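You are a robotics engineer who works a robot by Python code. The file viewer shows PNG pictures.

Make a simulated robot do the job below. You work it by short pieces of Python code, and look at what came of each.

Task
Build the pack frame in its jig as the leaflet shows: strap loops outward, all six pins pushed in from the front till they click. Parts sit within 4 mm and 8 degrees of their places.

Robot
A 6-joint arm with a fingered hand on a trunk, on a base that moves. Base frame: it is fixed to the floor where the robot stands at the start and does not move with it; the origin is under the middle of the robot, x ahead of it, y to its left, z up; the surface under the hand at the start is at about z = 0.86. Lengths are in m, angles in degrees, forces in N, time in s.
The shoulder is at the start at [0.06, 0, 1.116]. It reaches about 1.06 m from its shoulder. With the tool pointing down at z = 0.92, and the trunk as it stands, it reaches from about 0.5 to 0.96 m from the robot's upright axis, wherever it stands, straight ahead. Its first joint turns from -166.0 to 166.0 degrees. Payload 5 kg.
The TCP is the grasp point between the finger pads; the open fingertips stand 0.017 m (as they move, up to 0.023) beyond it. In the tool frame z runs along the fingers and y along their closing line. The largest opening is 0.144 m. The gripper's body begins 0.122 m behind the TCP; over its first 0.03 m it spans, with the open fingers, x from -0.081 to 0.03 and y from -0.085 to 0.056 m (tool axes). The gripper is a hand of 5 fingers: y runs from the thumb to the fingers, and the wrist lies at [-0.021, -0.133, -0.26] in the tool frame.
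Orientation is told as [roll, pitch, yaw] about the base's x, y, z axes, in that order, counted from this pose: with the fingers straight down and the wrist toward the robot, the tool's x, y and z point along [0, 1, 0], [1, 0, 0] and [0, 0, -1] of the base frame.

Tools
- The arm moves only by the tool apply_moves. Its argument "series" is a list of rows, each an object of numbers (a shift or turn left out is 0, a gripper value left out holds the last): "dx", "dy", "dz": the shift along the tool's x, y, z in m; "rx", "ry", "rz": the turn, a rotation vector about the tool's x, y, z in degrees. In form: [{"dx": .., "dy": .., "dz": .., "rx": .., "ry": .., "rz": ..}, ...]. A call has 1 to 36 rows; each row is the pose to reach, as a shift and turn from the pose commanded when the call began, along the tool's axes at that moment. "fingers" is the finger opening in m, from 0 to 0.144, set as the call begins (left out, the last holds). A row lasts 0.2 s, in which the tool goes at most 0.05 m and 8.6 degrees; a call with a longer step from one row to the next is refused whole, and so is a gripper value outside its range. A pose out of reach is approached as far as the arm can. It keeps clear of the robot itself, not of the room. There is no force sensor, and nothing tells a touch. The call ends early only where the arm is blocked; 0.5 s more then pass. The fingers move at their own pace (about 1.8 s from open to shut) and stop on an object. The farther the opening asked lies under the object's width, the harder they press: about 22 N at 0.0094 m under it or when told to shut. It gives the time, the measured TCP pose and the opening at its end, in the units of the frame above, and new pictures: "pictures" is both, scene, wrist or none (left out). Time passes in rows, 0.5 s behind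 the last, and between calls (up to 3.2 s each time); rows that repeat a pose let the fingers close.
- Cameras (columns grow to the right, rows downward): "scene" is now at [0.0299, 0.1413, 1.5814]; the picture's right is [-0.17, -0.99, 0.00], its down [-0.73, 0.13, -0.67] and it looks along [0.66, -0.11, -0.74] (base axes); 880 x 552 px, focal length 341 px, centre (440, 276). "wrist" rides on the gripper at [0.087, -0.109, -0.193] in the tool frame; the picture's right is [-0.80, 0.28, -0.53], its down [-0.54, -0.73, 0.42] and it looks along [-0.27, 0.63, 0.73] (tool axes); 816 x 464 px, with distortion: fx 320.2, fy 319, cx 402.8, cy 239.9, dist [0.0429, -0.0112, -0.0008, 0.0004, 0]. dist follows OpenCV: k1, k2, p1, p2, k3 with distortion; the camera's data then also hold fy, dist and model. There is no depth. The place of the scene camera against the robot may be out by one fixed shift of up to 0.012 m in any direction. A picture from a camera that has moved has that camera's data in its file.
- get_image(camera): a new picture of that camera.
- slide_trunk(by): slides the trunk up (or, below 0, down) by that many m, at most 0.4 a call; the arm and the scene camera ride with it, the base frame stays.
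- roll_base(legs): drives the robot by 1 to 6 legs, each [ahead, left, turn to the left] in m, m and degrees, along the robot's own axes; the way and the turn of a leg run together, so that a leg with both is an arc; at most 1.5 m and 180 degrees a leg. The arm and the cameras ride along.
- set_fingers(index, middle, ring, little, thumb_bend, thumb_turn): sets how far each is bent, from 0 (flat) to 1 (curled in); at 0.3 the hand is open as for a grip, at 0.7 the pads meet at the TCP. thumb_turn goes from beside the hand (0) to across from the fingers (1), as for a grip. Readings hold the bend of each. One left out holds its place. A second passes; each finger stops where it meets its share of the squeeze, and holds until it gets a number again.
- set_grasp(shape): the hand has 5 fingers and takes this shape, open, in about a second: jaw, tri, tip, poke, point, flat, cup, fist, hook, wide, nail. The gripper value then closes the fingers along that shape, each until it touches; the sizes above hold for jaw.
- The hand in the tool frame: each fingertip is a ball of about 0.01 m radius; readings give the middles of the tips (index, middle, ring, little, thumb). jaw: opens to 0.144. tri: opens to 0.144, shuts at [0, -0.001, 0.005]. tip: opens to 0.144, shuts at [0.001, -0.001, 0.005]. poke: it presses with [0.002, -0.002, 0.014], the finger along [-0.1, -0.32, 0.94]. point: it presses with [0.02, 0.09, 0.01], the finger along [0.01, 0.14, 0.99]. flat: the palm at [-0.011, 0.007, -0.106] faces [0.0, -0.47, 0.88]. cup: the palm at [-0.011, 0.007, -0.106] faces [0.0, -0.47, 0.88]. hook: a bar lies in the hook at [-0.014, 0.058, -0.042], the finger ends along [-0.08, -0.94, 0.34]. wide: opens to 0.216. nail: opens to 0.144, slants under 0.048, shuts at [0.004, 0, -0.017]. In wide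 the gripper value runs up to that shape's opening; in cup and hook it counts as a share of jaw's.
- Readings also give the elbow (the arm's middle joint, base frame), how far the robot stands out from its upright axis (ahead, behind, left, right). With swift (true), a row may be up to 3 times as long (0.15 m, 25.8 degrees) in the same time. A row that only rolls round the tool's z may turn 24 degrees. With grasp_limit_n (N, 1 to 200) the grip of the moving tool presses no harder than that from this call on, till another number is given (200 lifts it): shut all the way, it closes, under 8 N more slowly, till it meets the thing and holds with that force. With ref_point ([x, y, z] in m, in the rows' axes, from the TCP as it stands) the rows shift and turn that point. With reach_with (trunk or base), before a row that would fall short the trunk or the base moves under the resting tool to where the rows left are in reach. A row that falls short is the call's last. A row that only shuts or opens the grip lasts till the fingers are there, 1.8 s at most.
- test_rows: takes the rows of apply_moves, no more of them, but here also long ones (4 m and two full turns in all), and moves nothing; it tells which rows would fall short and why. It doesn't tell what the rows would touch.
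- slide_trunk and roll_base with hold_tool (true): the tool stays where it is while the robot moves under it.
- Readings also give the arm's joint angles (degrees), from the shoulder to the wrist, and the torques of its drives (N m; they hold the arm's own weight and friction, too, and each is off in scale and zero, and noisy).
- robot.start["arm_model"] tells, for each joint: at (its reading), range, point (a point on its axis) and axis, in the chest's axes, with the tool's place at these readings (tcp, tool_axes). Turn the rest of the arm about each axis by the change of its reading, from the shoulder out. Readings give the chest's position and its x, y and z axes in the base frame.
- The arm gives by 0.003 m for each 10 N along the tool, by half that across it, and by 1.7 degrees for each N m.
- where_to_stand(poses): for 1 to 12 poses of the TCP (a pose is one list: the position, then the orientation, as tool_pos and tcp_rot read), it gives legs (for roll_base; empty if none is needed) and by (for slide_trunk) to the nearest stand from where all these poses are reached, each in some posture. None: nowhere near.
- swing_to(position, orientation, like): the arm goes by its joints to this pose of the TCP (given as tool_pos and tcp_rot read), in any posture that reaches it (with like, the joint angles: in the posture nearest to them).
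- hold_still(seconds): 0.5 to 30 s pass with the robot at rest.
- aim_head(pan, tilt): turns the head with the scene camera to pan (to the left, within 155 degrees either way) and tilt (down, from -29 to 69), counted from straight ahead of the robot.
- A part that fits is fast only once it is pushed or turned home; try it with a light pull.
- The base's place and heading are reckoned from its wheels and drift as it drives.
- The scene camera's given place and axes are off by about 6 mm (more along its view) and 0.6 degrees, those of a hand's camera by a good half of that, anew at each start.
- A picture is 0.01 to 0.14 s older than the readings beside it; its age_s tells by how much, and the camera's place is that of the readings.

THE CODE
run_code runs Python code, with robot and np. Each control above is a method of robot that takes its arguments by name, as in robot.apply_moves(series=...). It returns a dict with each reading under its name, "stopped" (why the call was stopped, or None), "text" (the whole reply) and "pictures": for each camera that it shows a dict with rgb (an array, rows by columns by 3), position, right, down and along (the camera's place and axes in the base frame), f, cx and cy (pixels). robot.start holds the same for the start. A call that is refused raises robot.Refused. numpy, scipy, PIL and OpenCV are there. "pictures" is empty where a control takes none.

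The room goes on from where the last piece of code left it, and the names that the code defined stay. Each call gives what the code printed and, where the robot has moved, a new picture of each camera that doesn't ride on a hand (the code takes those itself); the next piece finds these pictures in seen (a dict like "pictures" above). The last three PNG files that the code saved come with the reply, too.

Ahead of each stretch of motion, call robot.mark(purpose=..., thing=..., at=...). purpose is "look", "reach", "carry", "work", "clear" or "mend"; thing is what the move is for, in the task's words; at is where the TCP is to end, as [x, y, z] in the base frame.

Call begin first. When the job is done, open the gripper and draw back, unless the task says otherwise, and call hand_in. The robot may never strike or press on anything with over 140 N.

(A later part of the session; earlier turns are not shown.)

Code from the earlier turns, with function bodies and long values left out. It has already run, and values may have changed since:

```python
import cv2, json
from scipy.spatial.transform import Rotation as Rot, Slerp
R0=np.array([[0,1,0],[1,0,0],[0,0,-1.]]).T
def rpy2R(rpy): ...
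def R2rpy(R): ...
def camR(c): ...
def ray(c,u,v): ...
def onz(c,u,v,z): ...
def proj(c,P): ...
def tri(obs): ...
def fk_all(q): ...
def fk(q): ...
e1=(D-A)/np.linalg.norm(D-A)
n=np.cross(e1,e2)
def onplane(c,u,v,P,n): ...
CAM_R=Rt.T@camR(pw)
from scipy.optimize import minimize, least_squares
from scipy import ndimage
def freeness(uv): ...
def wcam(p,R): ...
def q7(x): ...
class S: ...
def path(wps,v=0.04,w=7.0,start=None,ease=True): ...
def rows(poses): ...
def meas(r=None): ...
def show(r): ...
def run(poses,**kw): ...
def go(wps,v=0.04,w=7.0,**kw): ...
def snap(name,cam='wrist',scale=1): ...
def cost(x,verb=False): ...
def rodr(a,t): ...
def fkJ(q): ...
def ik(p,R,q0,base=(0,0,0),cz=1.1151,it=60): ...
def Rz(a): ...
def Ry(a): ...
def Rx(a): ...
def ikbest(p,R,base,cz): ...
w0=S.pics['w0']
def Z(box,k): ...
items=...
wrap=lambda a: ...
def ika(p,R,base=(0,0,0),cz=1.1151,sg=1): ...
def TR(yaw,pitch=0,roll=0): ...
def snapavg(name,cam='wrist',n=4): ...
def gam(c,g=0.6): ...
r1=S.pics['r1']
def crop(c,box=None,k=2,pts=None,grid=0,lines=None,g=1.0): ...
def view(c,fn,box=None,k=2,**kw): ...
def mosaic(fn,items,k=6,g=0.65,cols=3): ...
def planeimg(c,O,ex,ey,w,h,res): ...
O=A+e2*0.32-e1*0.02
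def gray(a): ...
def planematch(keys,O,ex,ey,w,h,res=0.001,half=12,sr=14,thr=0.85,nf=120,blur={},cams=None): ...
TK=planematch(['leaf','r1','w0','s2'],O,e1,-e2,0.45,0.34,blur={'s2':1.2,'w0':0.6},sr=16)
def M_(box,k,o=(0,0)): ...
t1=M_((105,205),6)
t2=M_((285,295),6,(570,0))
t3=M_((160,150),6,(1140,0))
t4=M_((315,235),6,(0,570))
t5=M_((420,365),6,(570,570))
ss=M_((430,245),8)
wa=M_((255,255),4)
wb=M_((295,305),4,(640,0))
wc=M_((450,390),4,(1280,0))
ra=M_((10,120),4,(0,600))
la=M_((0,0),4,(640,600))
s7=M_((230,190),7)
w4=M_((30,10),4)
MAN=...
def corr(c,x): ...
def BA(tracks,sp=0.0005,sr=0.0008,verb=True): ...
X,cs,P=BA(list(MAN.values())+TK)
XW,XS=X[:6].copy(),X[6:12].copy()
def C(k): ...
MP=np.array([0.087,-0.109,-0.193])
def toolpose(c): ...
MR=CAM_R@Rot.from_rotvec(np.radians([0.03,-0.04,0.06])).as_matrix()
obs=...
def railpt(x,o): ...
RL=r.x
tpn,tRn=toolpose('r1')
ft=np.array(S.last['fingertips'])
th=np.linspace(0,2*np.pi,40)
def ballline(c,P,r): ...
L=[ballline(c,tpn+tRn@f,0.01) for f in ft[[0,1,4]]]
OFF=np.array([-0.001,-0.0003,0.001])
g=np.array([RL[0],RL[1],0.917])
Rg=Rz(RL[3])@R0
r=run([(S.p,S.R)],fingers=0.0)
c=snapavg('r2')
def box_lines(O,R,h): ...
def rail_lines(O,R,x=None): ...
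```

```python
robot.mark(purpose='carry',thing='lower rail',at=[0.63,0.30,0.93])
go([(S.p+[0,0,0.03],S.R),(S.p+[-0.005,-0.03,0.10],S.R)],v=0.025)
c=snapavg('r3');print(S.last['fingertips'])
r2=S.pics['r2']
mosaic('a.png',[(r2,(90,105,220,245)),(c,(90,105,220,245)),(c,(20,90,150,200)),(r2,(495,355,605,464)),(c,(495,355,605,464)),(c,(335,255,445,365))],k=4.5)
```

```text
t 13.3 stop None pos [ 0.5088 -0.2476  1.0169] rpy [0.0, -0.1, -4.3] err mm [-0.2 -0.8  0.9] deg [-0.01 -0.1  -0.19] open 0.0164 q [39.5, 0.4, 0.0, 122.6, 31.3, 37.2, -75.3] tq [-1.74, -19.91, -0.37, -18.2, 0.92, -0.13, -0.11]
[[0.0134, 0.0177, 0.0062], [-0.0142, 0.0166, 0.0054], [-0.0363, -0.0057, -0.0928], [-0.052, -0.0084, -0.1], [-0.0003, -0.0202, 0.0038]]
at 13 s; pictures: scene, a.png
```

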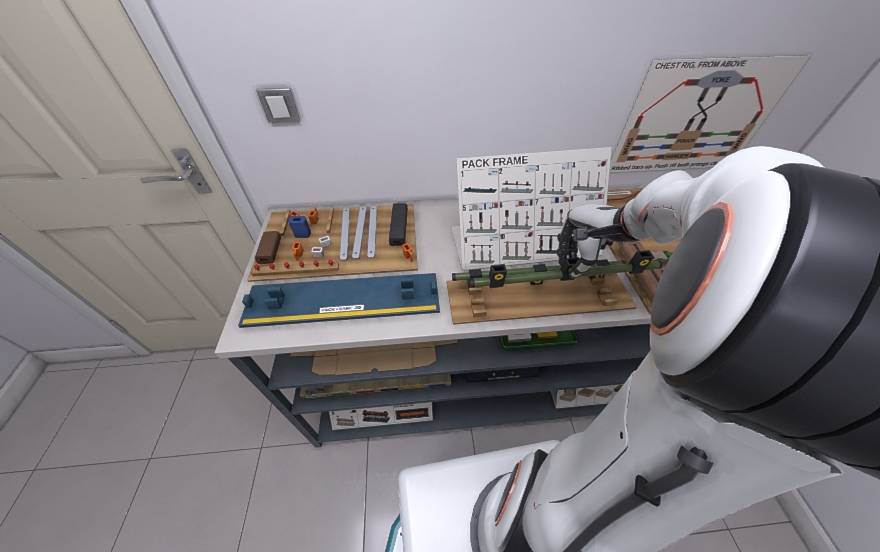

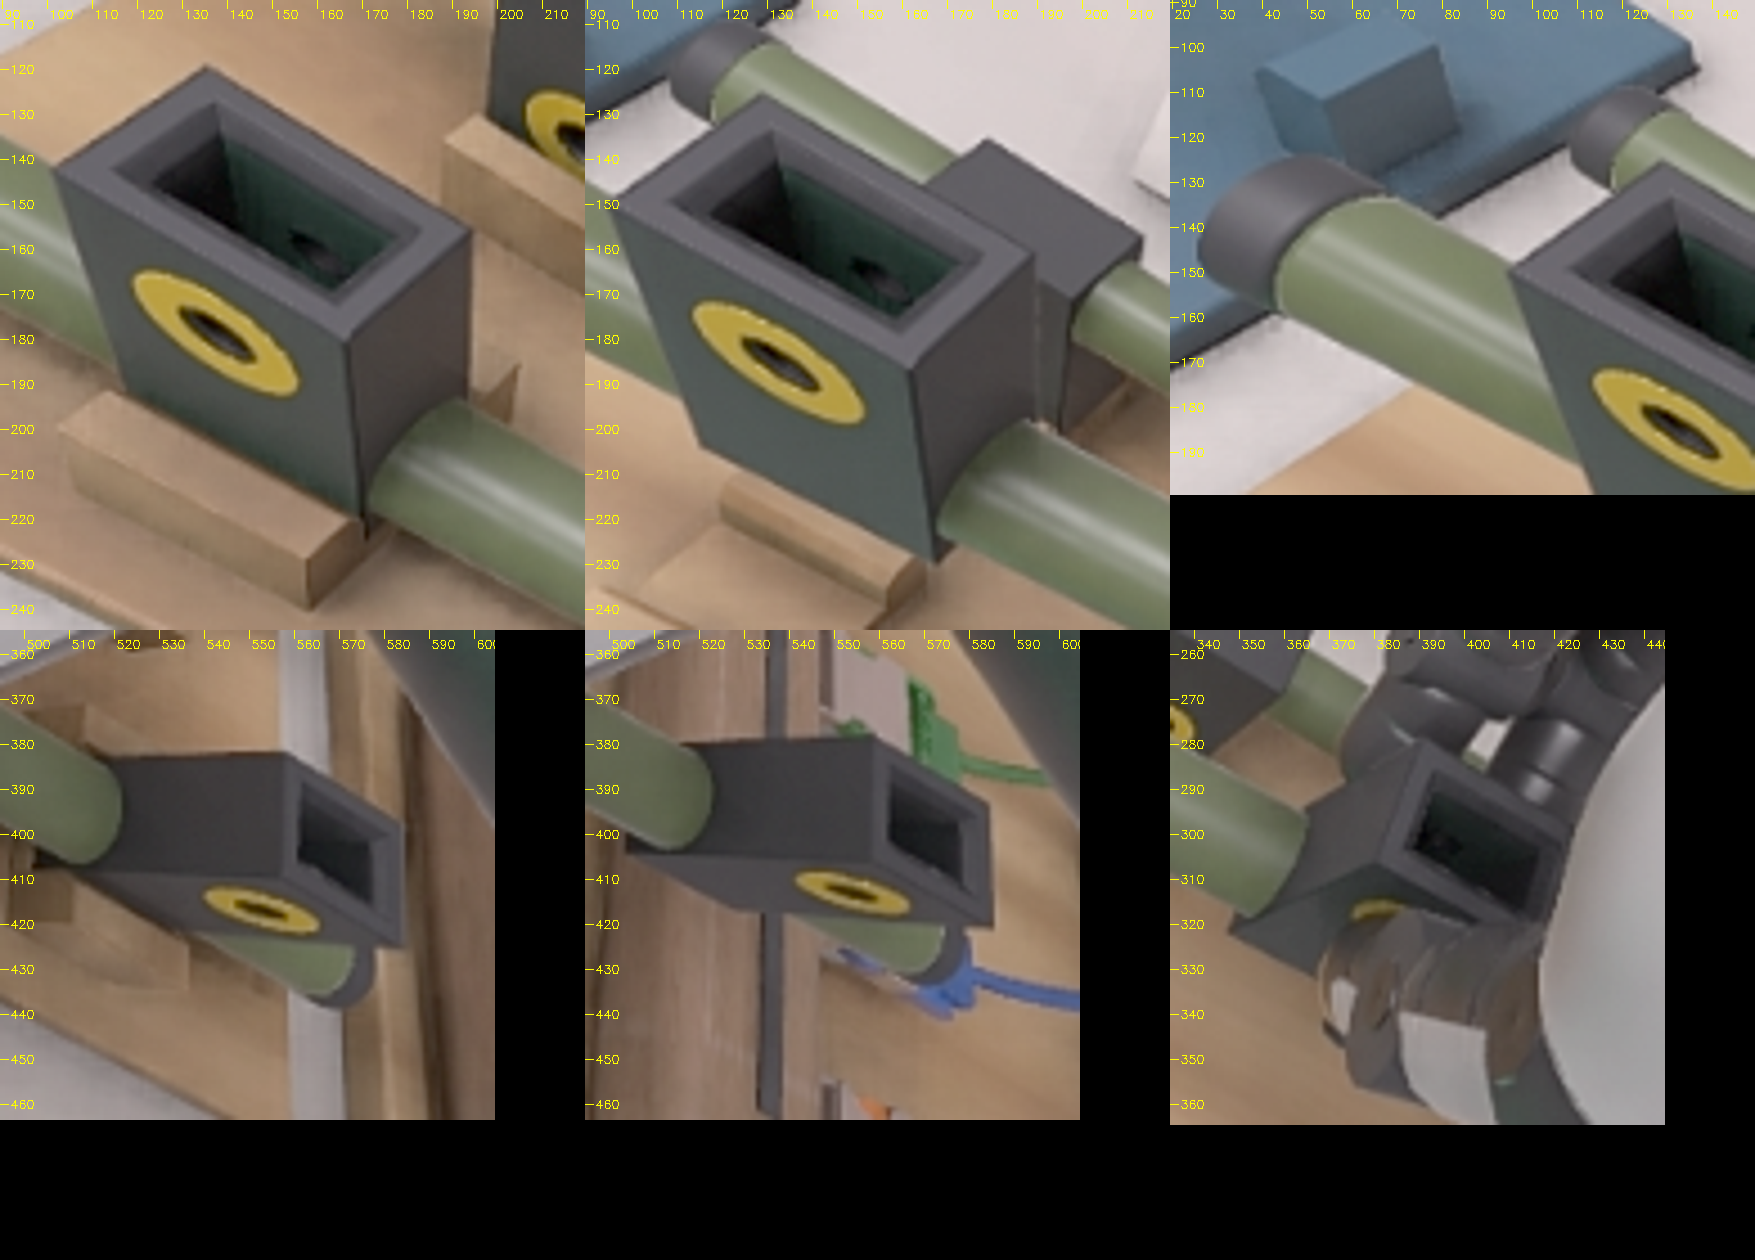

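```python
Pl=P[len(MAN):];cen=Pl.mean(0);nl=np.linalg.svd(Pl-cen)[2][2];nl*=np.sign(nl@n)
e1b=e1-nl*(nl@e1);e1b/=np.linalg.norm(e1b);e2b=np.cross(nl,e1b);Ob=O-nl*((O-cen)@nl)
ks=['leaf','r1','w0','s2','r2','r3']
TK=planematch(ks,Ob,e1b,-e2b,0.45,0.34,blur={'s2':1.2,'w0':0.6},sr=4,cams={k:C(k) for k in ks},nf=90)
X,cs,P=BA(list(MAN.values())+TK,sp=0.0003,sr=0.0004);XW,XS=X[:6].copy(),X[6:12].copy()

def edgefit(views,model,x0,xs,iters=(3,2,1.5,1.2),prior=None,thr=4.0,verb=True,g=0.6):
    """model(x,key,cam)->list of polylines (Nx3). views: keys. xs: scale of params. prior: sigma array"""
    x=np.array(x0,float);xs=np.array(xs,float);xp=x.copy()
    cams={k:C(k) for k in views};ims={k:cv2.GaussianBlur(255*(S.pics[k]['rgb'].astype(np.float32)/255)**g,(0,0),0.5) for k in views}
    def pts(x,k):
        Ls=model(x,k,cams[k]);return Ls
    for sr in iters:
        data={}
        for k in views:
            Ls=pts(x,k);uv=[proj(cams[k],L) for L in Ls];tn=np.vstack([np.gradient(u,axis=0) for u in uv]);uv=np.vstack(uv)
            tn/=np.linalg.norm(tn,axis=1)[:,None]+1e-9;nn=tn[:,::-1]*[1,-1];t=np.arange(-sr-.5,sr+.51,0.25)
            pr=0
            for o in(-1,0,1):
                q=uv[:,None]+t[None,:,None]*nn[:,None]+o*0.7*tn[:,None]
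                pr=pr+np.stack([ndimage.map_coordinates(ims[k][...,ch],[q[...,1],q[...,0]],order=1,mode='nearest') for ch in range(3)],-1)/3
            gr=np.linalg.norm(pr[:,4:]-pr[:,:-4],axis=2);tt=t[2:-2]
            j=(gr*np.exp(-0.5*(tt/(sr*1.0))**2)).argmax(1);i=np.arange(len(j))
            for _ in range(3):
                jl=np.clip(j-1,0,len(tt)-1);jr=np.clip(j+1,0,len(tt)-1);j=np.where(gr[i,jl]>gr[i,j],jl,np.where(gr[i,jr]>gr[i,j],jr,j))
            ok=(j>0)&(j<len(tt)-1)&(gr[i,j]>thr)&(uv[:,0]>2)&(uv[:,1]>2)&(uv[:,0]<ims[k].shape[1]-3)&(uv[:,1]<ims[k].shape[0]-3)
            j=np.clip(j,1,len(tt)-2);a,b,c_=gr[i,j-1],gr[i,j],gr[i,j+1];d=tt[j]+0.25*0.5*(a-c_)/np.minimum(a-2*b+c_,-1e-6)
            data[k]=(uv+nn*np.clip(d,-sr-1,sr+1)[:,None],nn,ok)
        def f(z):
            xx=x+z*xs;o=[]
            for k in views:
                tg,nn,ok=data[k];o.append((((proj(cams[k],np.vstack(pts(xx,k)))-tg)*nn).sum(1)/0.3)[ok])
            if prior is not None: o.append(3*(xx-xp)/np.array(prior))
            return np.concatenate(o)
        r=least_squares(f,np.zeros(len(x)),loss='cauchy',diff_step=None,max_nfev=20);x=x+r.x*xs
    nok=sum(d[2].sum() for d in data.values());res=r.fun[:nok]*0.3
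    sd_=np.sqrt(np.diag(np.linalg.pinv(r.jac.T@r.jac)))*xs*2
    if verb: print('n',nok,'/',sum(len(d[2]) for d in data.values()),'inl',np.mean(np.abs(res)<0.5).round(2),'med',np.median(np.abs(res)).round(2),'\n x',x,'\n sd',sd_)
    return x
def seg(a,b,n=8,m=0.12): return np.array(a)+np.linspace(m,1-m,n)[:,None]*(np.array(b)-np.array(a))
def box_vis(O,R,h,eye,n=8,skip=()):
    """visible edges of a box as seen from eye (fixed, so that the count is constant)"""
    out=[]
    for ax in range(3):
        b,c_=[i for i in range(3) if i!=ax]
        for sb in(-1,1):
            for sc in(-1,1):
                if sb*eye[b]>h[b] or sc*eye[c_]>h[c_]:
                    p=np.zeros(3);p[b]=sb*h[b];p[c_]=sc*h[c_];q=p.copy();p[ax]=-h[ax];q[ax]=h[ax];out.append(O+seg(p,q,n)@R.T)
    return out
def pose6(x): return np.array(x[:3]),Rz(x[3])@Ry(x[4])@Rx(x[5])
def overlay(k,Ls): return dict(lines=[proj(C(k),l) for l in Ls])
u1=M_((90,105),4.5,(585,0));u2=M_((495,355),4.5,(585,630));u3=M_((335,255),4.5,(1170,630))
ob=[((1,1,1,0),u1(763,90)),((1,1,-1,0),u1(1034,255)),((1,-1,-1,0),u1(909,370)),((1,-1,1,0),u1(610,200)),((1,-1,1,1),u1(700,446)),((1,-1,-1,1),u1(935,564)),((1,-1,0,2),u1(779,362)),
((-1,1,1,0),u2(875,734)),((-1,1,-1,0),u2(990,803)),((-1,-1,-1,0),u2(994,927)),((-1,-1,1,0),u2(872,860)),((-1,-1,1,1),u2(626,851)),((-1,-1,0,2),u2(852,891)),
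((0,1,1,0),u3(1424,738)),((0,-1,1,0),u3(1377,862)),((0,-1,1,1),u3(1228,932))]
def rp(x,o):
    O_,R_=pose6(x);i,a,b,h=o;return O_+R_@np.array([a*x[6]/2,i*RL[4]+b*x[7]/2,-[0,x[8],x[9]][h]])
r=least_squares(lambda x:np.concatenate([proj(C('r3'),rp(x,o))[0]-uv for o,uv in ob]),[0.508,-0.247,1.035,-4,0,0,0.0214,0.0313,0.0564,0.017],x_scale=[.001]*3+[.3]*3+[.001]*4)
print(r.x,np.round(r.fun,1));tp3,tR3=toolpose('r3');print(tR3.T@(r.x[:3]-tp3))
```

```text
wrist [ 3.4543  0.2448 -0.0482] [-0.2742 -0.2292  0.1549] +- [0.621  1.3081 2.6617] [0.0566 0.0527 0.0789]
scene [ 1.2406 -8.6953  9.831 ] [-0.7804  0.3022  0.0739]
leaf 87 rms 0.1 [-0.0079 -0.0833  0.1604] [ 0.0046  0.0119 -0.076 ]
r1 56 rms 0.09 [-0.0935  0.1841  0.2499] [-0.0076 -0.0213  0.0139]
r2 36 rms 0.05 [ 0.7394 -0.2404  0.0402] [ 0.0068  0.0367 -0.0171]
r3 42 rms 0.05 [-0.1563  0.0953 -0.4392] [-0.0017 -0.0143  0.0371]
s1 14 rms 0.15
s2 73 rms 0.08
w0 36 rms 0.11 [-0.0195  0.0226 -0.139 ] [-0.0035 -0.0035  0.0053]
[ 0.5059 -0.2465  1.0341 -2.7027 -3.4496 -0.3543  0.0214  0.0313  0.057   0.0164] [-0.3  0.6  0.3 -0.6  0.1 -0.6 -0.8  0.6  0.  -0.1  0.1  0.1  0.7 -0.1 -0.2  0.1 -0.2 -0.  -0.1  0.2  0.2 -0.  -0.   0.2  0.1 -0.2  0.  -0.1  0.  -0.1  0.1
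  0.2]
[ 0.0012 -0.003  -0.0164]
at 13 s; pictures: none, as the robot has not moved
```

```python
RAILH=(tR3.T@(r.x[:3]-tp3),tR3.T@pose6(r.x)[1])
def rebase(r_before,r_after):
    b0,b1=r_before['robot x, y, heading'],r_after['robot x, y, heading'];D=Rz(b1[2]-b0[2])
    S.p=D@(S.p-[b0[0],b0[1],0])+[b1[0],b1[1],0];S.R=D@S.R
rb=S.last
r=robot.roll_base(legs=[[0.127,0.59,0]]);S.last=r;rebase(rb,r);show(r);print(r['robot x, y, heading'],r['chest position'],r['chest axes'])
c=snapavg('j1');s3=snapavg('s3','scene');print(toolpose('j1')[0]-S.p,R2rpy(toolpose('j1')[1]),R2rpy(S.R))
view(gam(c,0.75),'a.png',None,2,grid=50)
```

```text
t 16.8 stop None pos [0.6401 0.3544 1.0179] rpy [-0.2, 0.0, -3.9] err mm [-6.2 -0.7  1.9] deg [-0.2   0.01  0.11] open 0.0164 q [39.5, 0.4, 0.0, 122.7, 31.3, 37.1, -75.3] tq [-1.29, -20.76, -0.15, -18.11, 1.09, 0.04, -0.2]
[0.1364, 0.6003, 0.3] [0.1307, 0.599, 1.1156] [[1.0, 0.0058, -0.0005], [-0.0058, 1.0, 0.0005], [0.0005, -0.0005, 1.0]]
[-0.0062 -0.      0.0022] [-0.0109  0.033  -3.8534] [ 0.      0.     -4.0108]
at 17 s; pictures: scene, a.png
```

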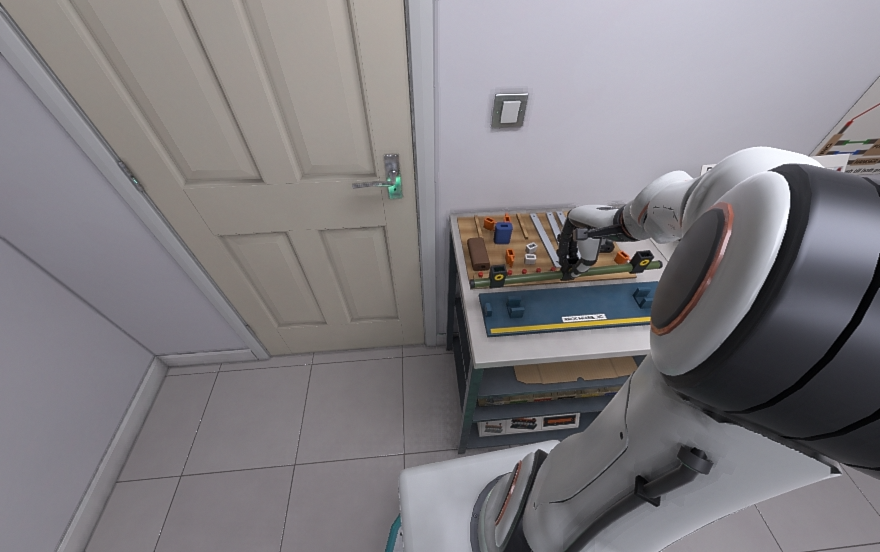

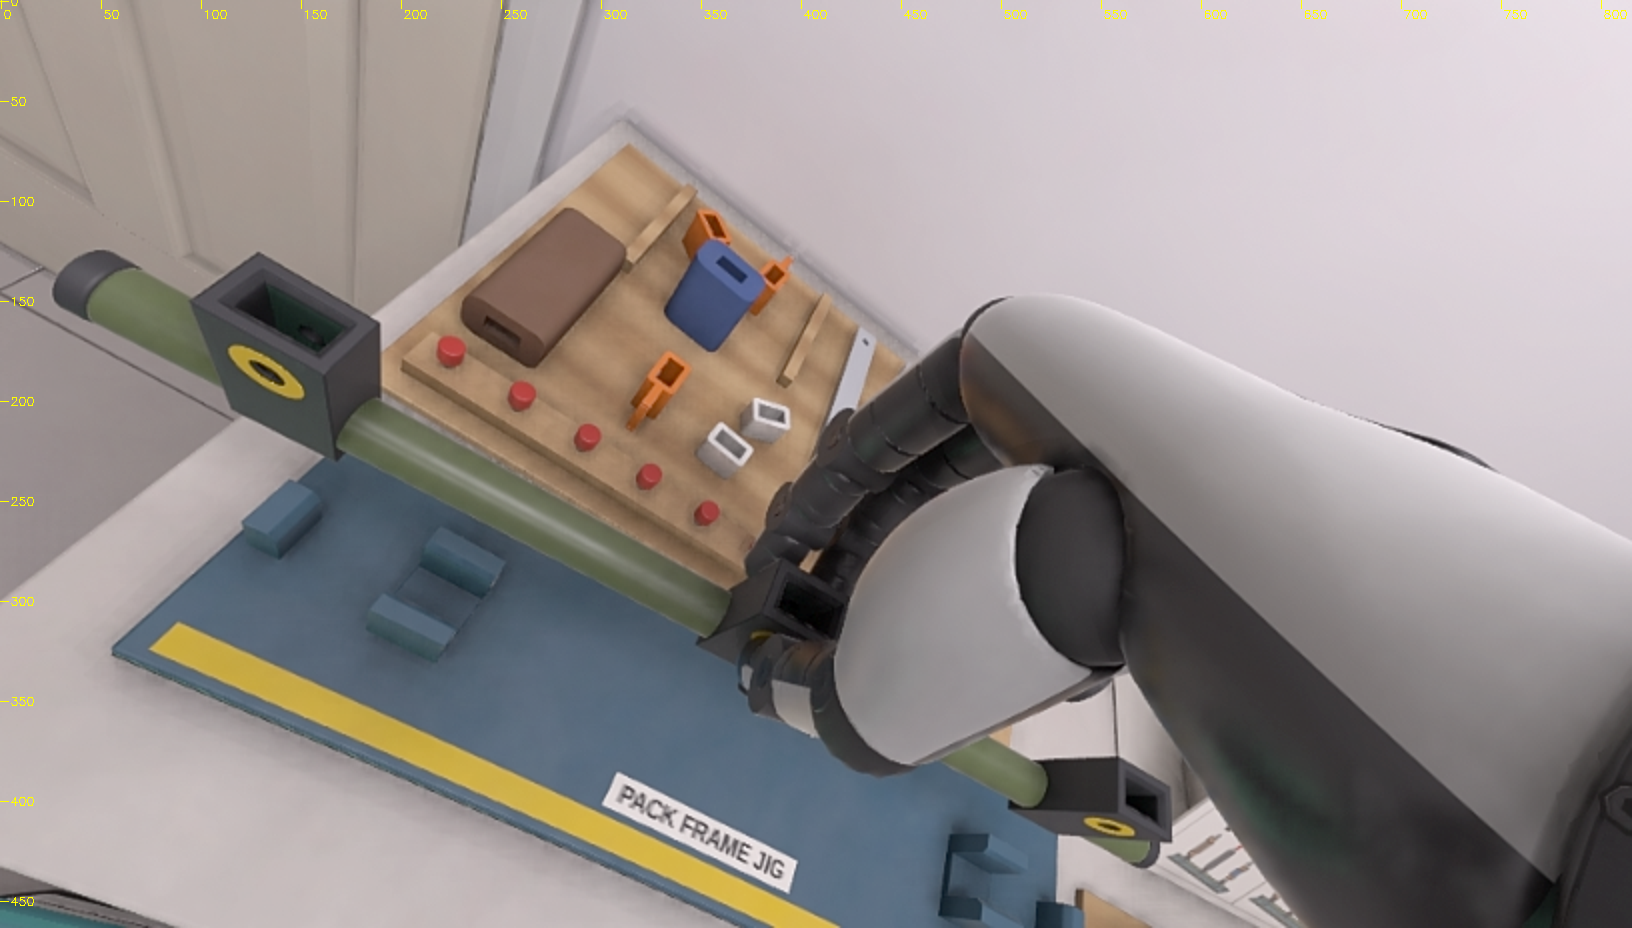

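```python
def chestT(r): a=np.array(r['chest axes']);return np.array(r['chest position']),np.degrees(np.arctan2(a[0,1],a[0,0]))
b0,b1=rb['robot x, y, heading'],S.last['robot x, y, heading'];D=Rz(b1[2]-b0[2])
oldp=D.T@(S.p-[b1[0],b1[1],0])+[b0[0],b0[1],0];oldR=D.T@S.R
def rebase(p,R,r0,r1):
    (c0,h0),(c1,h1)=chestT(r0),chestT(r1);D=Rz(h1-h0);S.p=D@(p-c0)+c1;S.R=D@R
rebase(oldp,oldR,rb,S.last);print(S.p,toolpose('j1')[0]-S.p,R2rpy(S.R))
BASE=(0.1297,0.599,0.33)
j1=S.pics['j1']
mosaic('a.png',[(j1,(170,250,265,340)),(j1,(455,400,550,464)),(j1,(45,230,170,340))],k=5)
mosaic('b.png',[(w0,(0,90,95,200)),(r2,(0,0,110,120)),(S.pics['r3'],(0,30,110,140))],k=5)
```

```text
[0.6396 0.3549 1.0159] [0.0005 0.0001 0.0023] [ 0.      0.     -3.7785]
at 17 s; pictures: a.png, b.png
```

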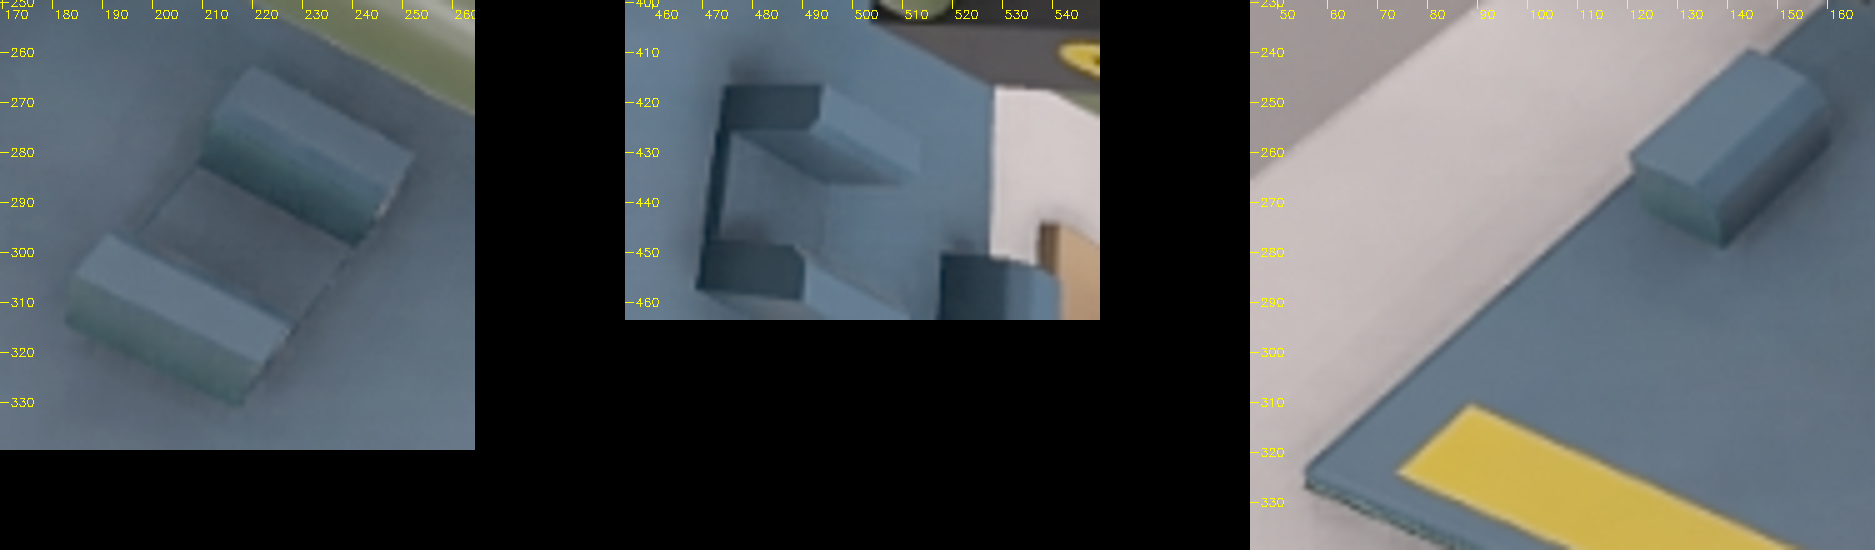

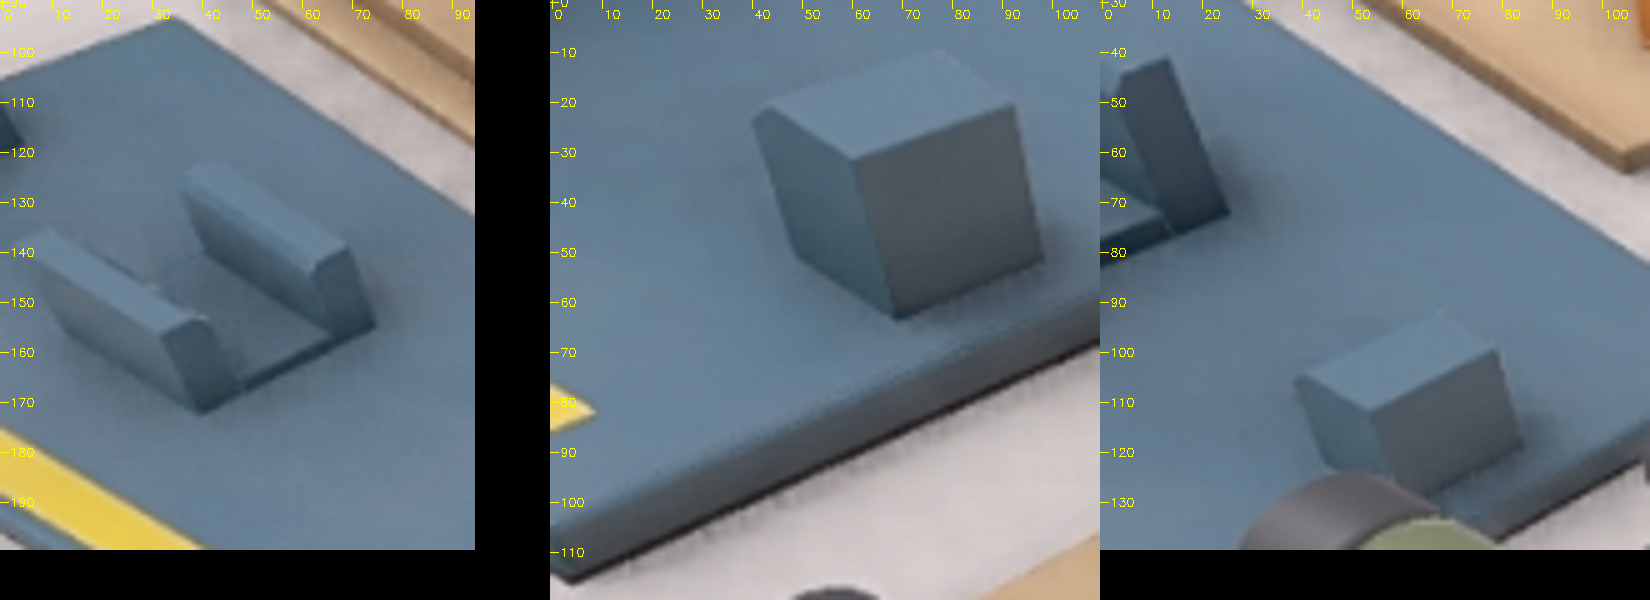

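```python
a1=M_((170,250),5);a2=M_((455,400),5,(625,0));a3=M_((45,230),5,(1250,0));b1_=M_((0,90),5);b2=M_((0,0),5,(550,0));b3=M_((0,30),5,(1100,0));c1=M_((0,55),6);h2=M_((0,0),2)
names='x0 y0 a0 x1 y1 a1 z P wy xo xi h hf xs yi yo hs sx1 sx2 sy lx1 lx2 ly'.split()
ck=lambda sx,sy,se,top:(lambda d:[sx*d['xo'],sy*d['P']+se*d['wy'],top*d['h']])
fl=lambda sx,sy,se:(lambda d:[sx*d['xi'],sy*d['P']+se*d['wy'],d['hf']])
st=lambda sx,sy,out,top:(lambda d:[sx*d['xs'],sy*(d['yo'] if out else d['yi']),top*d['hs']])
sp_=lambda b,sy:(lambda d:[d['sx1' if b else 'sx2'],sy*d['sy'],0])
lb=lambda b,sy:(lambda d:[d['lx1' if b else 'lx2'],sy*d['ly'],0])
JO=[('j1',ck(1,1,1,1),a1(252,64)),('j1',ck(1,1,-1,1),a1(415,155)),('j1',fl(1,1,1),a1(197,165)),('j1',fl(1,1,-1),a1(357,247)),('j1',ck(-1,1,1,1),a1(74,272)),('j1',ck(-1,1,-1,1),a1(256,367)),('j1',ck(-1,1,1,0),a1(66,322)),('j1',ck(-1,1,-1,0),a1(240,406)),
('j1',ck(1,-1,1,0),a2(724,86)),('j1',ck(1,-1,1,1),a2(826,86)),('j1',fl(1,-1,1),a2(731,131)),('j1',ck(-1,-1,1,0),a2(696,289)),('j1',ck(-1,-1,1,1),a2(805,300)),('j1',fl(-1,-1,1),a2(719,241)),('j1',st(1,-1,0,0),a2(941,254)),
('j1',st(-1,1,1,1),a3(1630,156)),('j1',st(1,1,1,1),a3(1750,49)),('j1',st(-1,1,0,0),a3(1724,248)),('j1',st(1,1,0,0),a3(1832,138)),('j1',sp_(1,1),a3(1470,404)),('j1',sp_(0,1),a3(1396,472)),
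('w0',ck(1,1,-1,1),b1_(346,246)),('w0',ck(1,1,-1,0),b1_(376,326)),('w0',ck(-1,1,-1,1),b1_(163,334)),('w0',ck(-1,1,-1,0),b1_(204,414)),
('r2',st(-1,-1,1,1),b2(855,161)),('r2',st(1,-1,1,1),b2(1014,104)),('r2',st(-1,-1,1,0),b2(896,320)),('r2',st(1,-1,1,0),b2(1044,258)),('r2',st(-1,-1,0,0),b2(797,255)),('r2',sp_(1,-1),b2(596,411)),
('r3',ck(1,-1,-1,1),b3(1169,57)),('r3',ck(1,-1,-1,0),b3(1230,214)),('r3',st(-1,-1,1,1),b3(1372,410)),('r3',st(1,-1,1,1),b3(1497,349)),('r3',st(1,-1,1,0),b3(1522,443)),
('r1',ck(1,-1,-1,1),c1(266,110)),('r1',ck(1,-1,-1,0),c1(327,278)),('r1',ck(-1,-1,-1,0),c1(32,418)),('r1',fl(1,-1,-1),c1(254,285)),('r1',fl(-1,-1,-1),c1(93,361)),('r1',st(-1,-1,1,1),c1(507,526)),('r1',st(1,-1,1,1),c1(645,445)),('r1',st(1,-1,1,0),c1(666,547)),('r1',st(-1,-1,1,0),c1(538,628)),('r1',st(-1,-1,0,0),c1(447,580)),
('w0',lb(1,1),w4(334,862)),('w0',lb(1,-1),w4(652,1055)),('w0',lb(0,-1),w4(620,1088)),('w0',lb(0,1),w4(292,893)),('j1',lb(1,1),h2(617,772)),('j1',lb(1,-1),h2(797,862)),('j1',lb(0,-1),h2(790,892)),('j1',lb(0,1),h2(602,804))]
for k in ('r1','w0','s1'): JO+=[(k,sp_(1,-1),MAN['strBR'][k]),(k,sp_(0,-1),MAN['strFR'][k])]
def jres(x):
    d=dict(zip(names,x));o=[]
    for k,fn,uv in JO:
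        s='1' if k in('j1','s3') else '0'
        o.append(proj(C(k),np.array([d['x'+s],d['y'+s],d['z']])+Rz(d['a'+s])@np.array(fn(d)))[0]-uv)
    return np.concatenate(o)
x0=[.62,.29,-4,.62,.29,-4,.873,.169,.016,.02,.012,.02,.003,.012,.228,.24,.02,-.045,-.057,.24,-.03,-.045,.055]
r=least_squares(jres,x0,x_scale=[.001,.001,.3,.001,.001,.3]+[.001]*17,loss='soft_l1',f_scale=0.5);JD=dict(zip(names,r.x));print({k:round(v,4) for k,v in JD.items()});print(np.round(r.fun,1))
```

```text
{'x0': np.float64(0.6229), 'y0': np.float64(0.2903), 'a0': np.float64(-4.729), 'x1': np.float64(0.6226), 'y1': np.float64(0.2973), 'a1': np.float64(-4.5577), 'z': np.float64(0.8721), 'P': np.float64(0.1693), 'wy': np.float64(0.0158), 'xo': np.float64(0.0215), 'xi': np.float64(0.0115), 'h': np.float64(0.0329), 'hf': np.float64(0.0051), 'xs': np.float64(0.0117), 'yi': np.float64(0.2297), 'yo': np.float64(0.2423), 'hs': np.float64(0.0245), 'sx1': np.float64(-0.0479), 'sx2': np.float64(-0.0596), 'sy': np.float64(0.2389), 'lx1': np.float64(-0.0296), 'lx2': np.float64(-0.0439), 'ly': np.float64(0.0549)}
[-0.3  0.5  0.1  0.4  0.1 -0.6 -0.1 -0.3 -0.2 -0.2  1.  -0.6 -0.1  0.1 -0.3  0.1 -0.1  0.1 -0.8 -0.2  0.2  0.  -0.  -0.1 -0.9  0.2 -0.2 -0.2 -0.  -0.1  0.3
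  0.1  0.4  0.2 -0.1  0.1 -0.3  1.3 -0.   0.1  0.3 -0.1  0.5 -0.4  0.2 -0.2 -0.8 -0.4 -0.8 -0.1  1.8 -0.3  2.4  0.1  2.2 -0.5  2.2 -0.1  1.9 -0.4  2.1 -0.4
 -0.3 -0.6 -0.1 -0.6 -1.3 -0.2 -0.6 -0.4 -0.2  0.   0.   0.4 -0.1  0.6  0.   0.4 -0.2  0.4  0.  -0.  -0.7  0.4  0.   0.2  0.2  0.4 -0.6  0.6 -0.6  0.   0.1
  0.   0.2  0.2 -0.1 -0.1 -0.1 -0.4  0.   0.2  0.1 -0.1 -0.6  0.3  0.1 -0.3 -0.7  0.5 -0.4 -0.1  0.4  0.2  0.1  0.6  0.3  0.4  0.2 -0.2]
at 17 s; pictures: none, as the robot has not moved
```

```python
JD={k:float(v) for k,v in JD.items()}
def circ(O,ax,ay,r,n=24,a0=0,a1=360): t=np.radians(np.linspace(a0,a1,n));return O+r*(np.outer(np.cos(t),ax)+np.outer(np.sin(t),ay))
RD=dict(P=0.1690,d=0.0214,w=0.0313,h=0.057,hh=0.0164,rr=0.0098)
def railmodel(O_,R_,eye,socks=(1,-1),D=RD,rings=True,flip=False):
    Ls=[]
    for i in socks:
        cen=np.array([0,i*D['P'],-D['h']/2]);Ls+=box_vis(O_+R_@cen,R_,np.array([D['d'],D['w'],D['h']])/2,eye-cen)
        if rings: Ls.append(circ(O_+R_@[-D['d']/2-0.0003,i*D['P'],-(D['h']-D['hh'] if flip else D['hh'])],R_[:,1],R_[:,2],D['rr']))
    return Ls
def held(k,H): p,R=toolpose(k);return p+R@H[0],R@H[1]
def to6(p,R): e=Rot.from_matrix(R).as_euler('ZYX',degrees=True);return np.r_[p,e]
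def inhand(k,p,R): tp_,tR_=toolpose(k);return tR_.T@(p-tp_),tR_.T@R
O_,R_=held('j1',RAILH);eye=R_.T@(C('j1')['position']-O_)
def mdl(x,k,c): return railmodel(*pose6(x),eye,D=dict(RD,d=x[6],w=x[7],h=x[8],hh=x[9],rr=x[10]))
x=edgefit(['j1'],mdl,np.r_[to6(O_,R_),0.0214,0.0313,0.057,0.0164,0.0098],[.001]*3+[.3]*3+[.001]*5)
RD.update(d=x[6],w=x[7],h=x[8],hh=x[9],rr=x[10]);RAILH=inhand('j1',*pose6(x));print(RAILH[0],to6(O_,R_))
mosaic('a.png',[(j1,(85,110,215,245),overlay('j1',mdl(x,0,0))),(j1,(490,350,610,464),overlay('j1',mdl(x,0,0)))],k=4)
def toolfor(p,R,H): Rt_=R@H[1].T;return np.array(p)-Rt_@H[0],Rt_
def offs(k):
    p,R=toolpose(k);c=S.pics[k];return p-c['cp'],R@c['cR'].T
def cmdfor(p,R,k): dp,dR=offs(k);return np.array(p)-dp,dR.T@R
JO_=np.array([JD['x1'],JD['y1'],JD['z']]);JR=Rz(JD['a1'])
hov=cmdfor(*toolfor(JO_+[0,0,JD['h']+RD['h']+0.007],JR,RAILH),'j1');print(hov[0],R2rpy(hov[1]))
```

```text
n 179 / 192 inl 0.92 med 0.12 
 x [ 0.6375  0.3568  1.034  -2.4794 -3.2743 -0.6511  0.0216  0.0315  0.0574  0.0169  0.0096] 
 sd [0.0002 0.0003 0.0003 0.0728 0.2302 0.1623 0.0001 0.0002 0.0006 0.0003 0.0001]
[ 0.0015 -0.0027 -0.0159] [ 0.6372  0.3564  1.0345 -2.3954 -3.4539 -0.3794]
[0.6305 0.2958 0.9512] [ 0.5746  3.2892 -6.053 ]
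at 17 s; pictures: a.png
```

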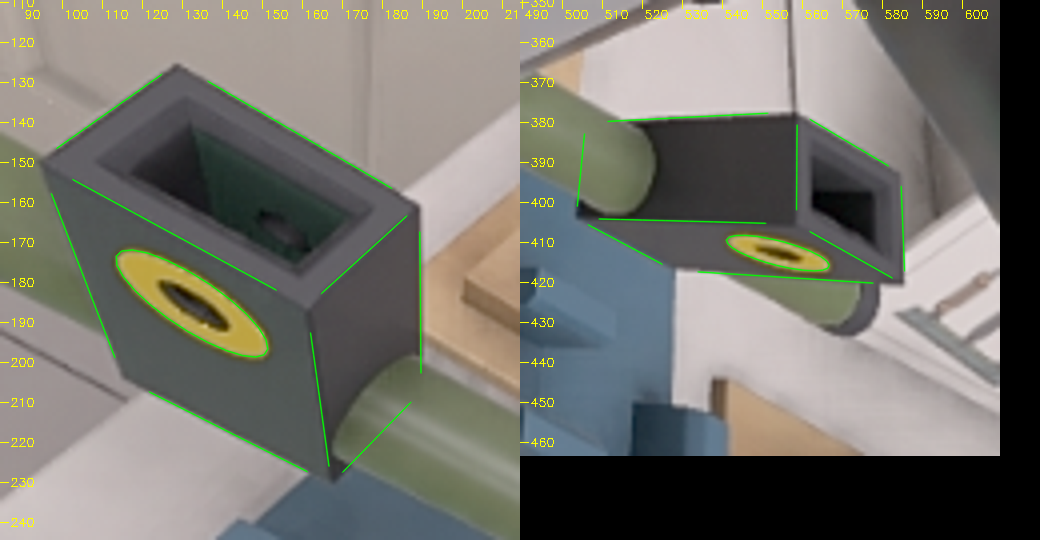

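```python
j1['cp'],j1['cR']=S.p.copy(),S.R.copy()
hov=cmdfor(*toolfor(JO_+[0,0,JD['h']+RD['h']+0.007],JR,RAILH),'j1');print(hov[0],R2rpy(hov[1]))
robot.mark(purpose='carry',thing='lower rail',at=(hov[0]-[0,0,0.035]).tolist())
go([(hov[0]+[0,0,0.015],hov[1]),hov],v=0.025)
c=snapavg('j2')
def jiglines(O_,R_,d=JD):
    Ls=[]
    for sy in(1,-1):
        for sx in(1,-1): Ls+=box_lines(O_+R_@[sx*(d['xo']+d['xi'])/2,sy*d['P'],d['h']/2],R_,np.array([(d['xo']-d['xi'])/2,d['wy'],d['h']/2]))
        Ls+=box_lines(O_+R_@[0,sy*(d['yi']+d['yo'])/2,d['hs']/2],R_,np.array([d['xs'],(d['yo']-d['yi'])/2,d['hs']/2]))
    return Ls
def rect(O_,R_,x1,x2,y,n=12,m=0.05):
    V=[O_+R_@v for v in([x1,y,0],[x1,-y,0],[x2,-y,0],[x2,y,0])];return [seg(V[i],V[(i+1)%4],n,m) for i in range(4)]
def jigflat(O_,R_,d=JD): return rect(O_,R_,d['sx1'],d['sx2'],d['sy'],20)+rect(O_,R_,d['lx1'],d['lx2'],d['ly'])
O_,R_=held('j2',RAILH);print(to6(O_,R_))
view(gam(c,0.7),'a.png',(0,60,660,464),2.6,**overlay('j2',jiglines(JO_,JR)+jigflat(JO_,JR)+railmodel(O_,R_,eye)))
```

```text
[0.6238 0.2956 0.9511] [ 0.5746  3.2892 -5.8207]
t 18.3 stop None pos [0.6268 0.2935 0.9526] rpy [0.4, 3.4, -6.0] err mm [ 3.  -2.1  1.5] deg [-0.16  0.13 -0.17] open 0.0164 q [45.2, 11.3, 0.0, 118.8, 35.2, 35.1, -82.7] tq [-1.39, -24.46, 0.1, -16.34, 0.9, 0.23, -0.17]
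[ 0.6246  0.2976  0.9685 -4.4776  0.1792 -0.0098]
at 18 s; pictures: scene, a.png
```

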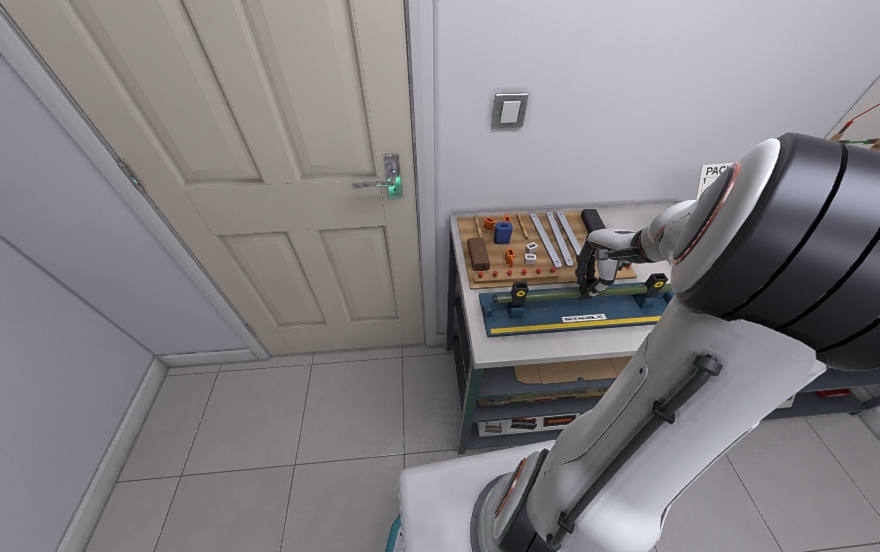

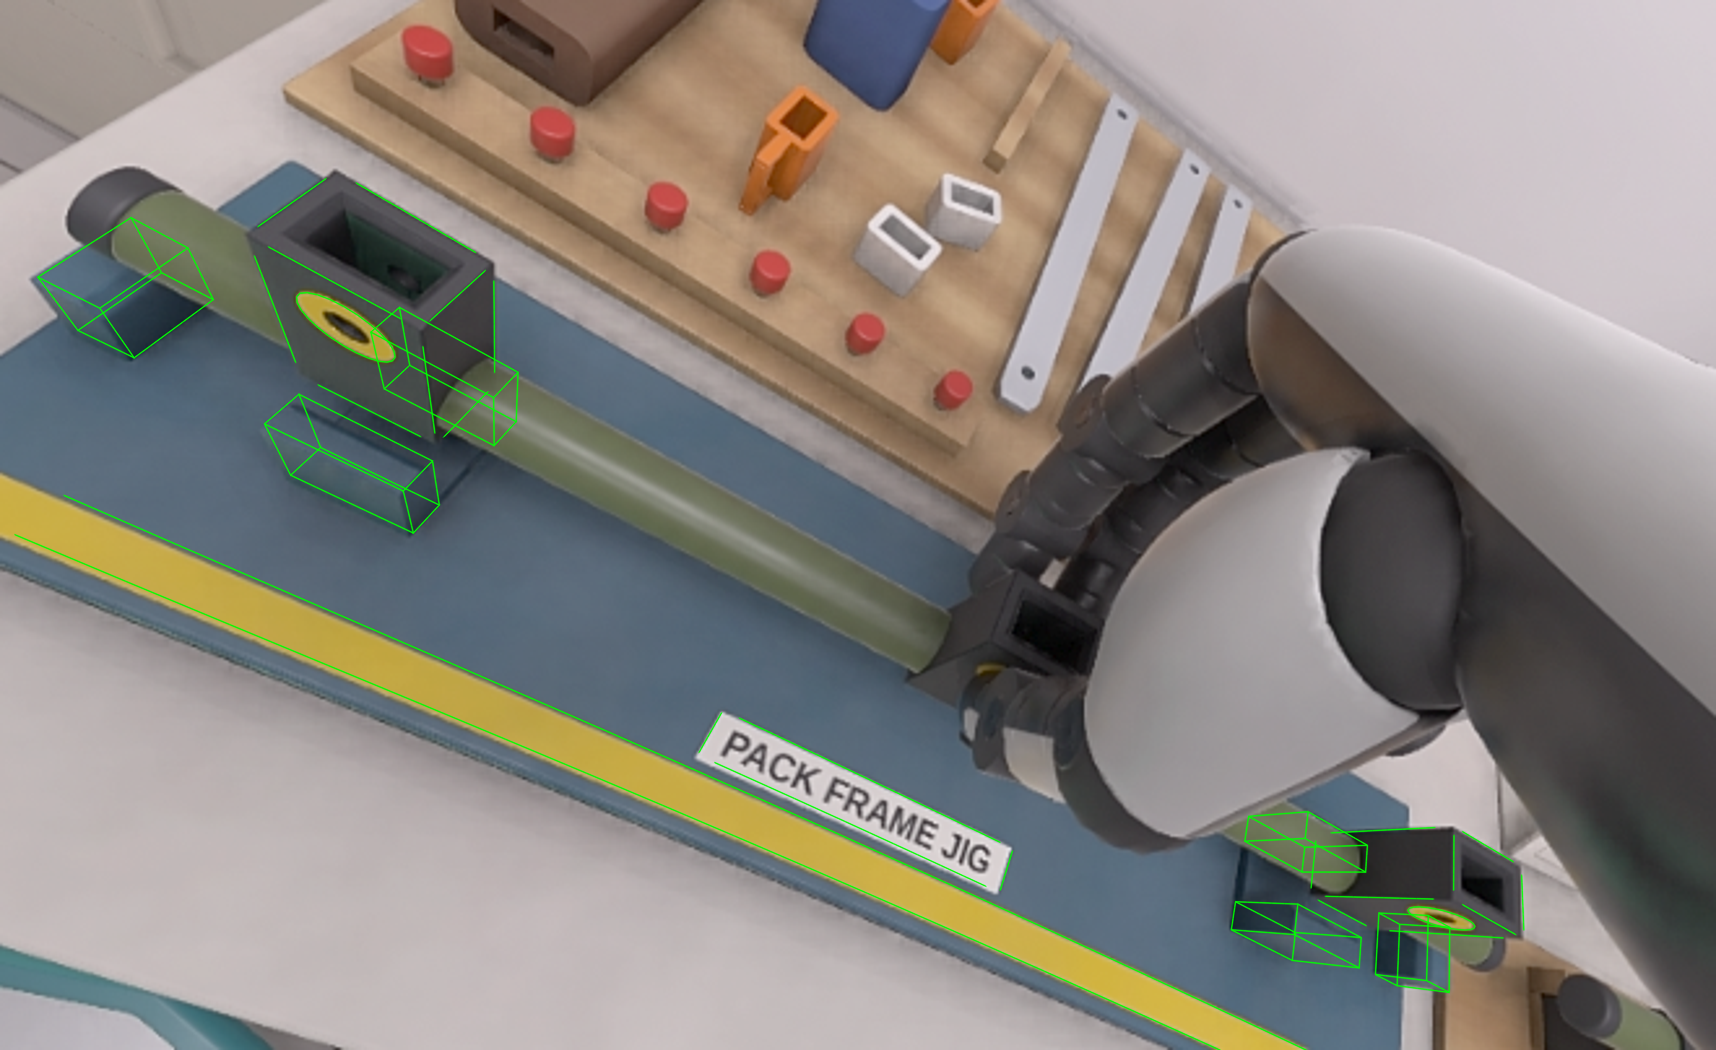

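```python
def jm(x,k,c):
    d=dict(JD,sx1=x[4],sx2=x[5],lx1=x[6],lx2=x[7],ly=x[8]);O_=np.array(x[:3]);R_=Rz(x[3]);Ls=jigflat(O_,R_,d)
    e=JR.T@(c['position']-JO_)
    for sy in(1,-1):
        cen=np.array([-(d['xo']+d['xi'])/2,sy*d['P'],d['h']/2]);Ls+=box_vis(O_+R_@cen,R_,np.array([(d['xo']-d['xi'])/2,d['wy'],d['h']/2]),e-cen)
        cen=np.array([0,sy*(d['yi']+d['yo'])/2,d['hs']/2]);Ls+=box_vis(O_+R_@cen,R_,np.array([d['xs'],(d['yo']-d['yi'])/2,d['hs']/2]),e-cen)
    return Ls
x0=np.r_[JO_,JD['a1'],JD['sx1'],JD['sx2'],JD['lx1'],JD['lx2'],JD['ly']];xs=[.001]*3+[.3]+[.001]*5
for v in(['j1'],['j2'],['j1','j2']): x=edgefit(v,jm,x0,xs)
xr=edgefit(['j2'],lambda x,k,c:railmodel(*pose6(x),eye),to6(*held('j2',RAILH)),[.001]*3+[.3]*3)
```

```text
n 265 / 416 inl 0.88 med 0.16 
 x [ 0.6225  0.2972  0.8722 -4.5006 -0.0477 -0.0597 -0.0291 -0.0443  0.0549] 
 sd [0.0001 0.0001 0.0002 0.0254 0.0002 0.0002 0.0002 0.0002 0.0002]
n 293 / 416 inl 0.82 med 0.14 
 x [ 0.622   0.2976  0.8711 -4.3574 -0.0476 -0.0596 -0.029  -0.0442  0.0549] 
 sd [0.0001 0.0001 0.0002 0.0185 0.0001 0.0001 0.0002 0.0002 0.0001]
n 492 / 832 inl 0.74 med 0.27 
 x [ 0.6226  0.2973  0.8716 -4.5404 -0.0478 -0.0599 -0.0296 -0.0448  0.055 ] 
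 sd [0.0001 0.0001 0.0002 0.0195 0.0002 0.0002 0.0003 0.0002 0.0002]
n 176 / 192 inl 0.89 med 0.12 
 x [ 0.6245  0.2974  0.9687 -4.4342  0.251   0.2081] 
 sd [0.0001 0.0002 0.0002 0.0528 0.1968 0.1161]
at 18 s; pictures: none, as the robot has not moved
```

```python
JD.update(sx1=-0.0477,sx2=-0.0597,lx1=-0.0291,lx2=-0.0443,ly=0.0549)
p0=S.p+[-0.0024,0.0003,0];R_=Rz(0.05)@S.R
run([(p0-[0,0,d],R_) for d in(0.002,0.005,0.010,0.017,0.024,0.030,0.034,0.0355)])
c=snapavg('j3');print(toolpose('j3')[0]-S.p)
xr=edgefit(['j3'],lambda x,k,c:railmodel(*pose6(x),eye),to6(*held('j3',RAILH)),[.001]*3+[.3]*3);print(to6(*held('j3',RAILH)))
xj=edgefit(['j3'],jm,np.r_[JO_,JD['a1'],JD['sx1'],JD['sx2'],JD['lx1'],JD['lx2'],JD['ly']],xs,prior=[1]*4+[1e-5]*5)
mosaic('a.png',[(c,(0,70,230,260)),(c,(470,340,640,464))],k=4)
```

```text
t 20.2 stop None pos [0.625  0.2941 0.9188] rpy [0.3, 3.3, -6.2] err mm [ 3.6 -1.8  3.2] deg [-0.27  0.04 -0.41] open 0.0165 q [45.6, 14.5, 0.0, 120.5, 43.0, 31.4, -89.8] tq [-0.97, -23.37, 0.12, -13.48, -0.06, -0.07, -0.41]
[ 0.0025 -0.0025  0.0027]
n 154 / 192 inl 0.9 med 0.15 
 x [ 0.6223  0.2949  0.9345 -4.6128 -0.2095 -0.0544] 
 sd [0.0001 0.0002 0.0002 0.0553 0.2992 0.1209]
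[ 0.6223  0.295   0.9343 -4.7473  0.0804 -0.1828]
n 281 / 416 inl 0.84 med 0.21 
 x [ 0.6229  0.2951  0.8709 -4.5826 -0.0477 -0.0597 -0.0291 -0.0443  0.0549] 
 sd [0.0001 0.0001 0.0001 0.0191 0.     0.     0.     0.     0.    ]
at 20 s; pictures: scene, a.png
```

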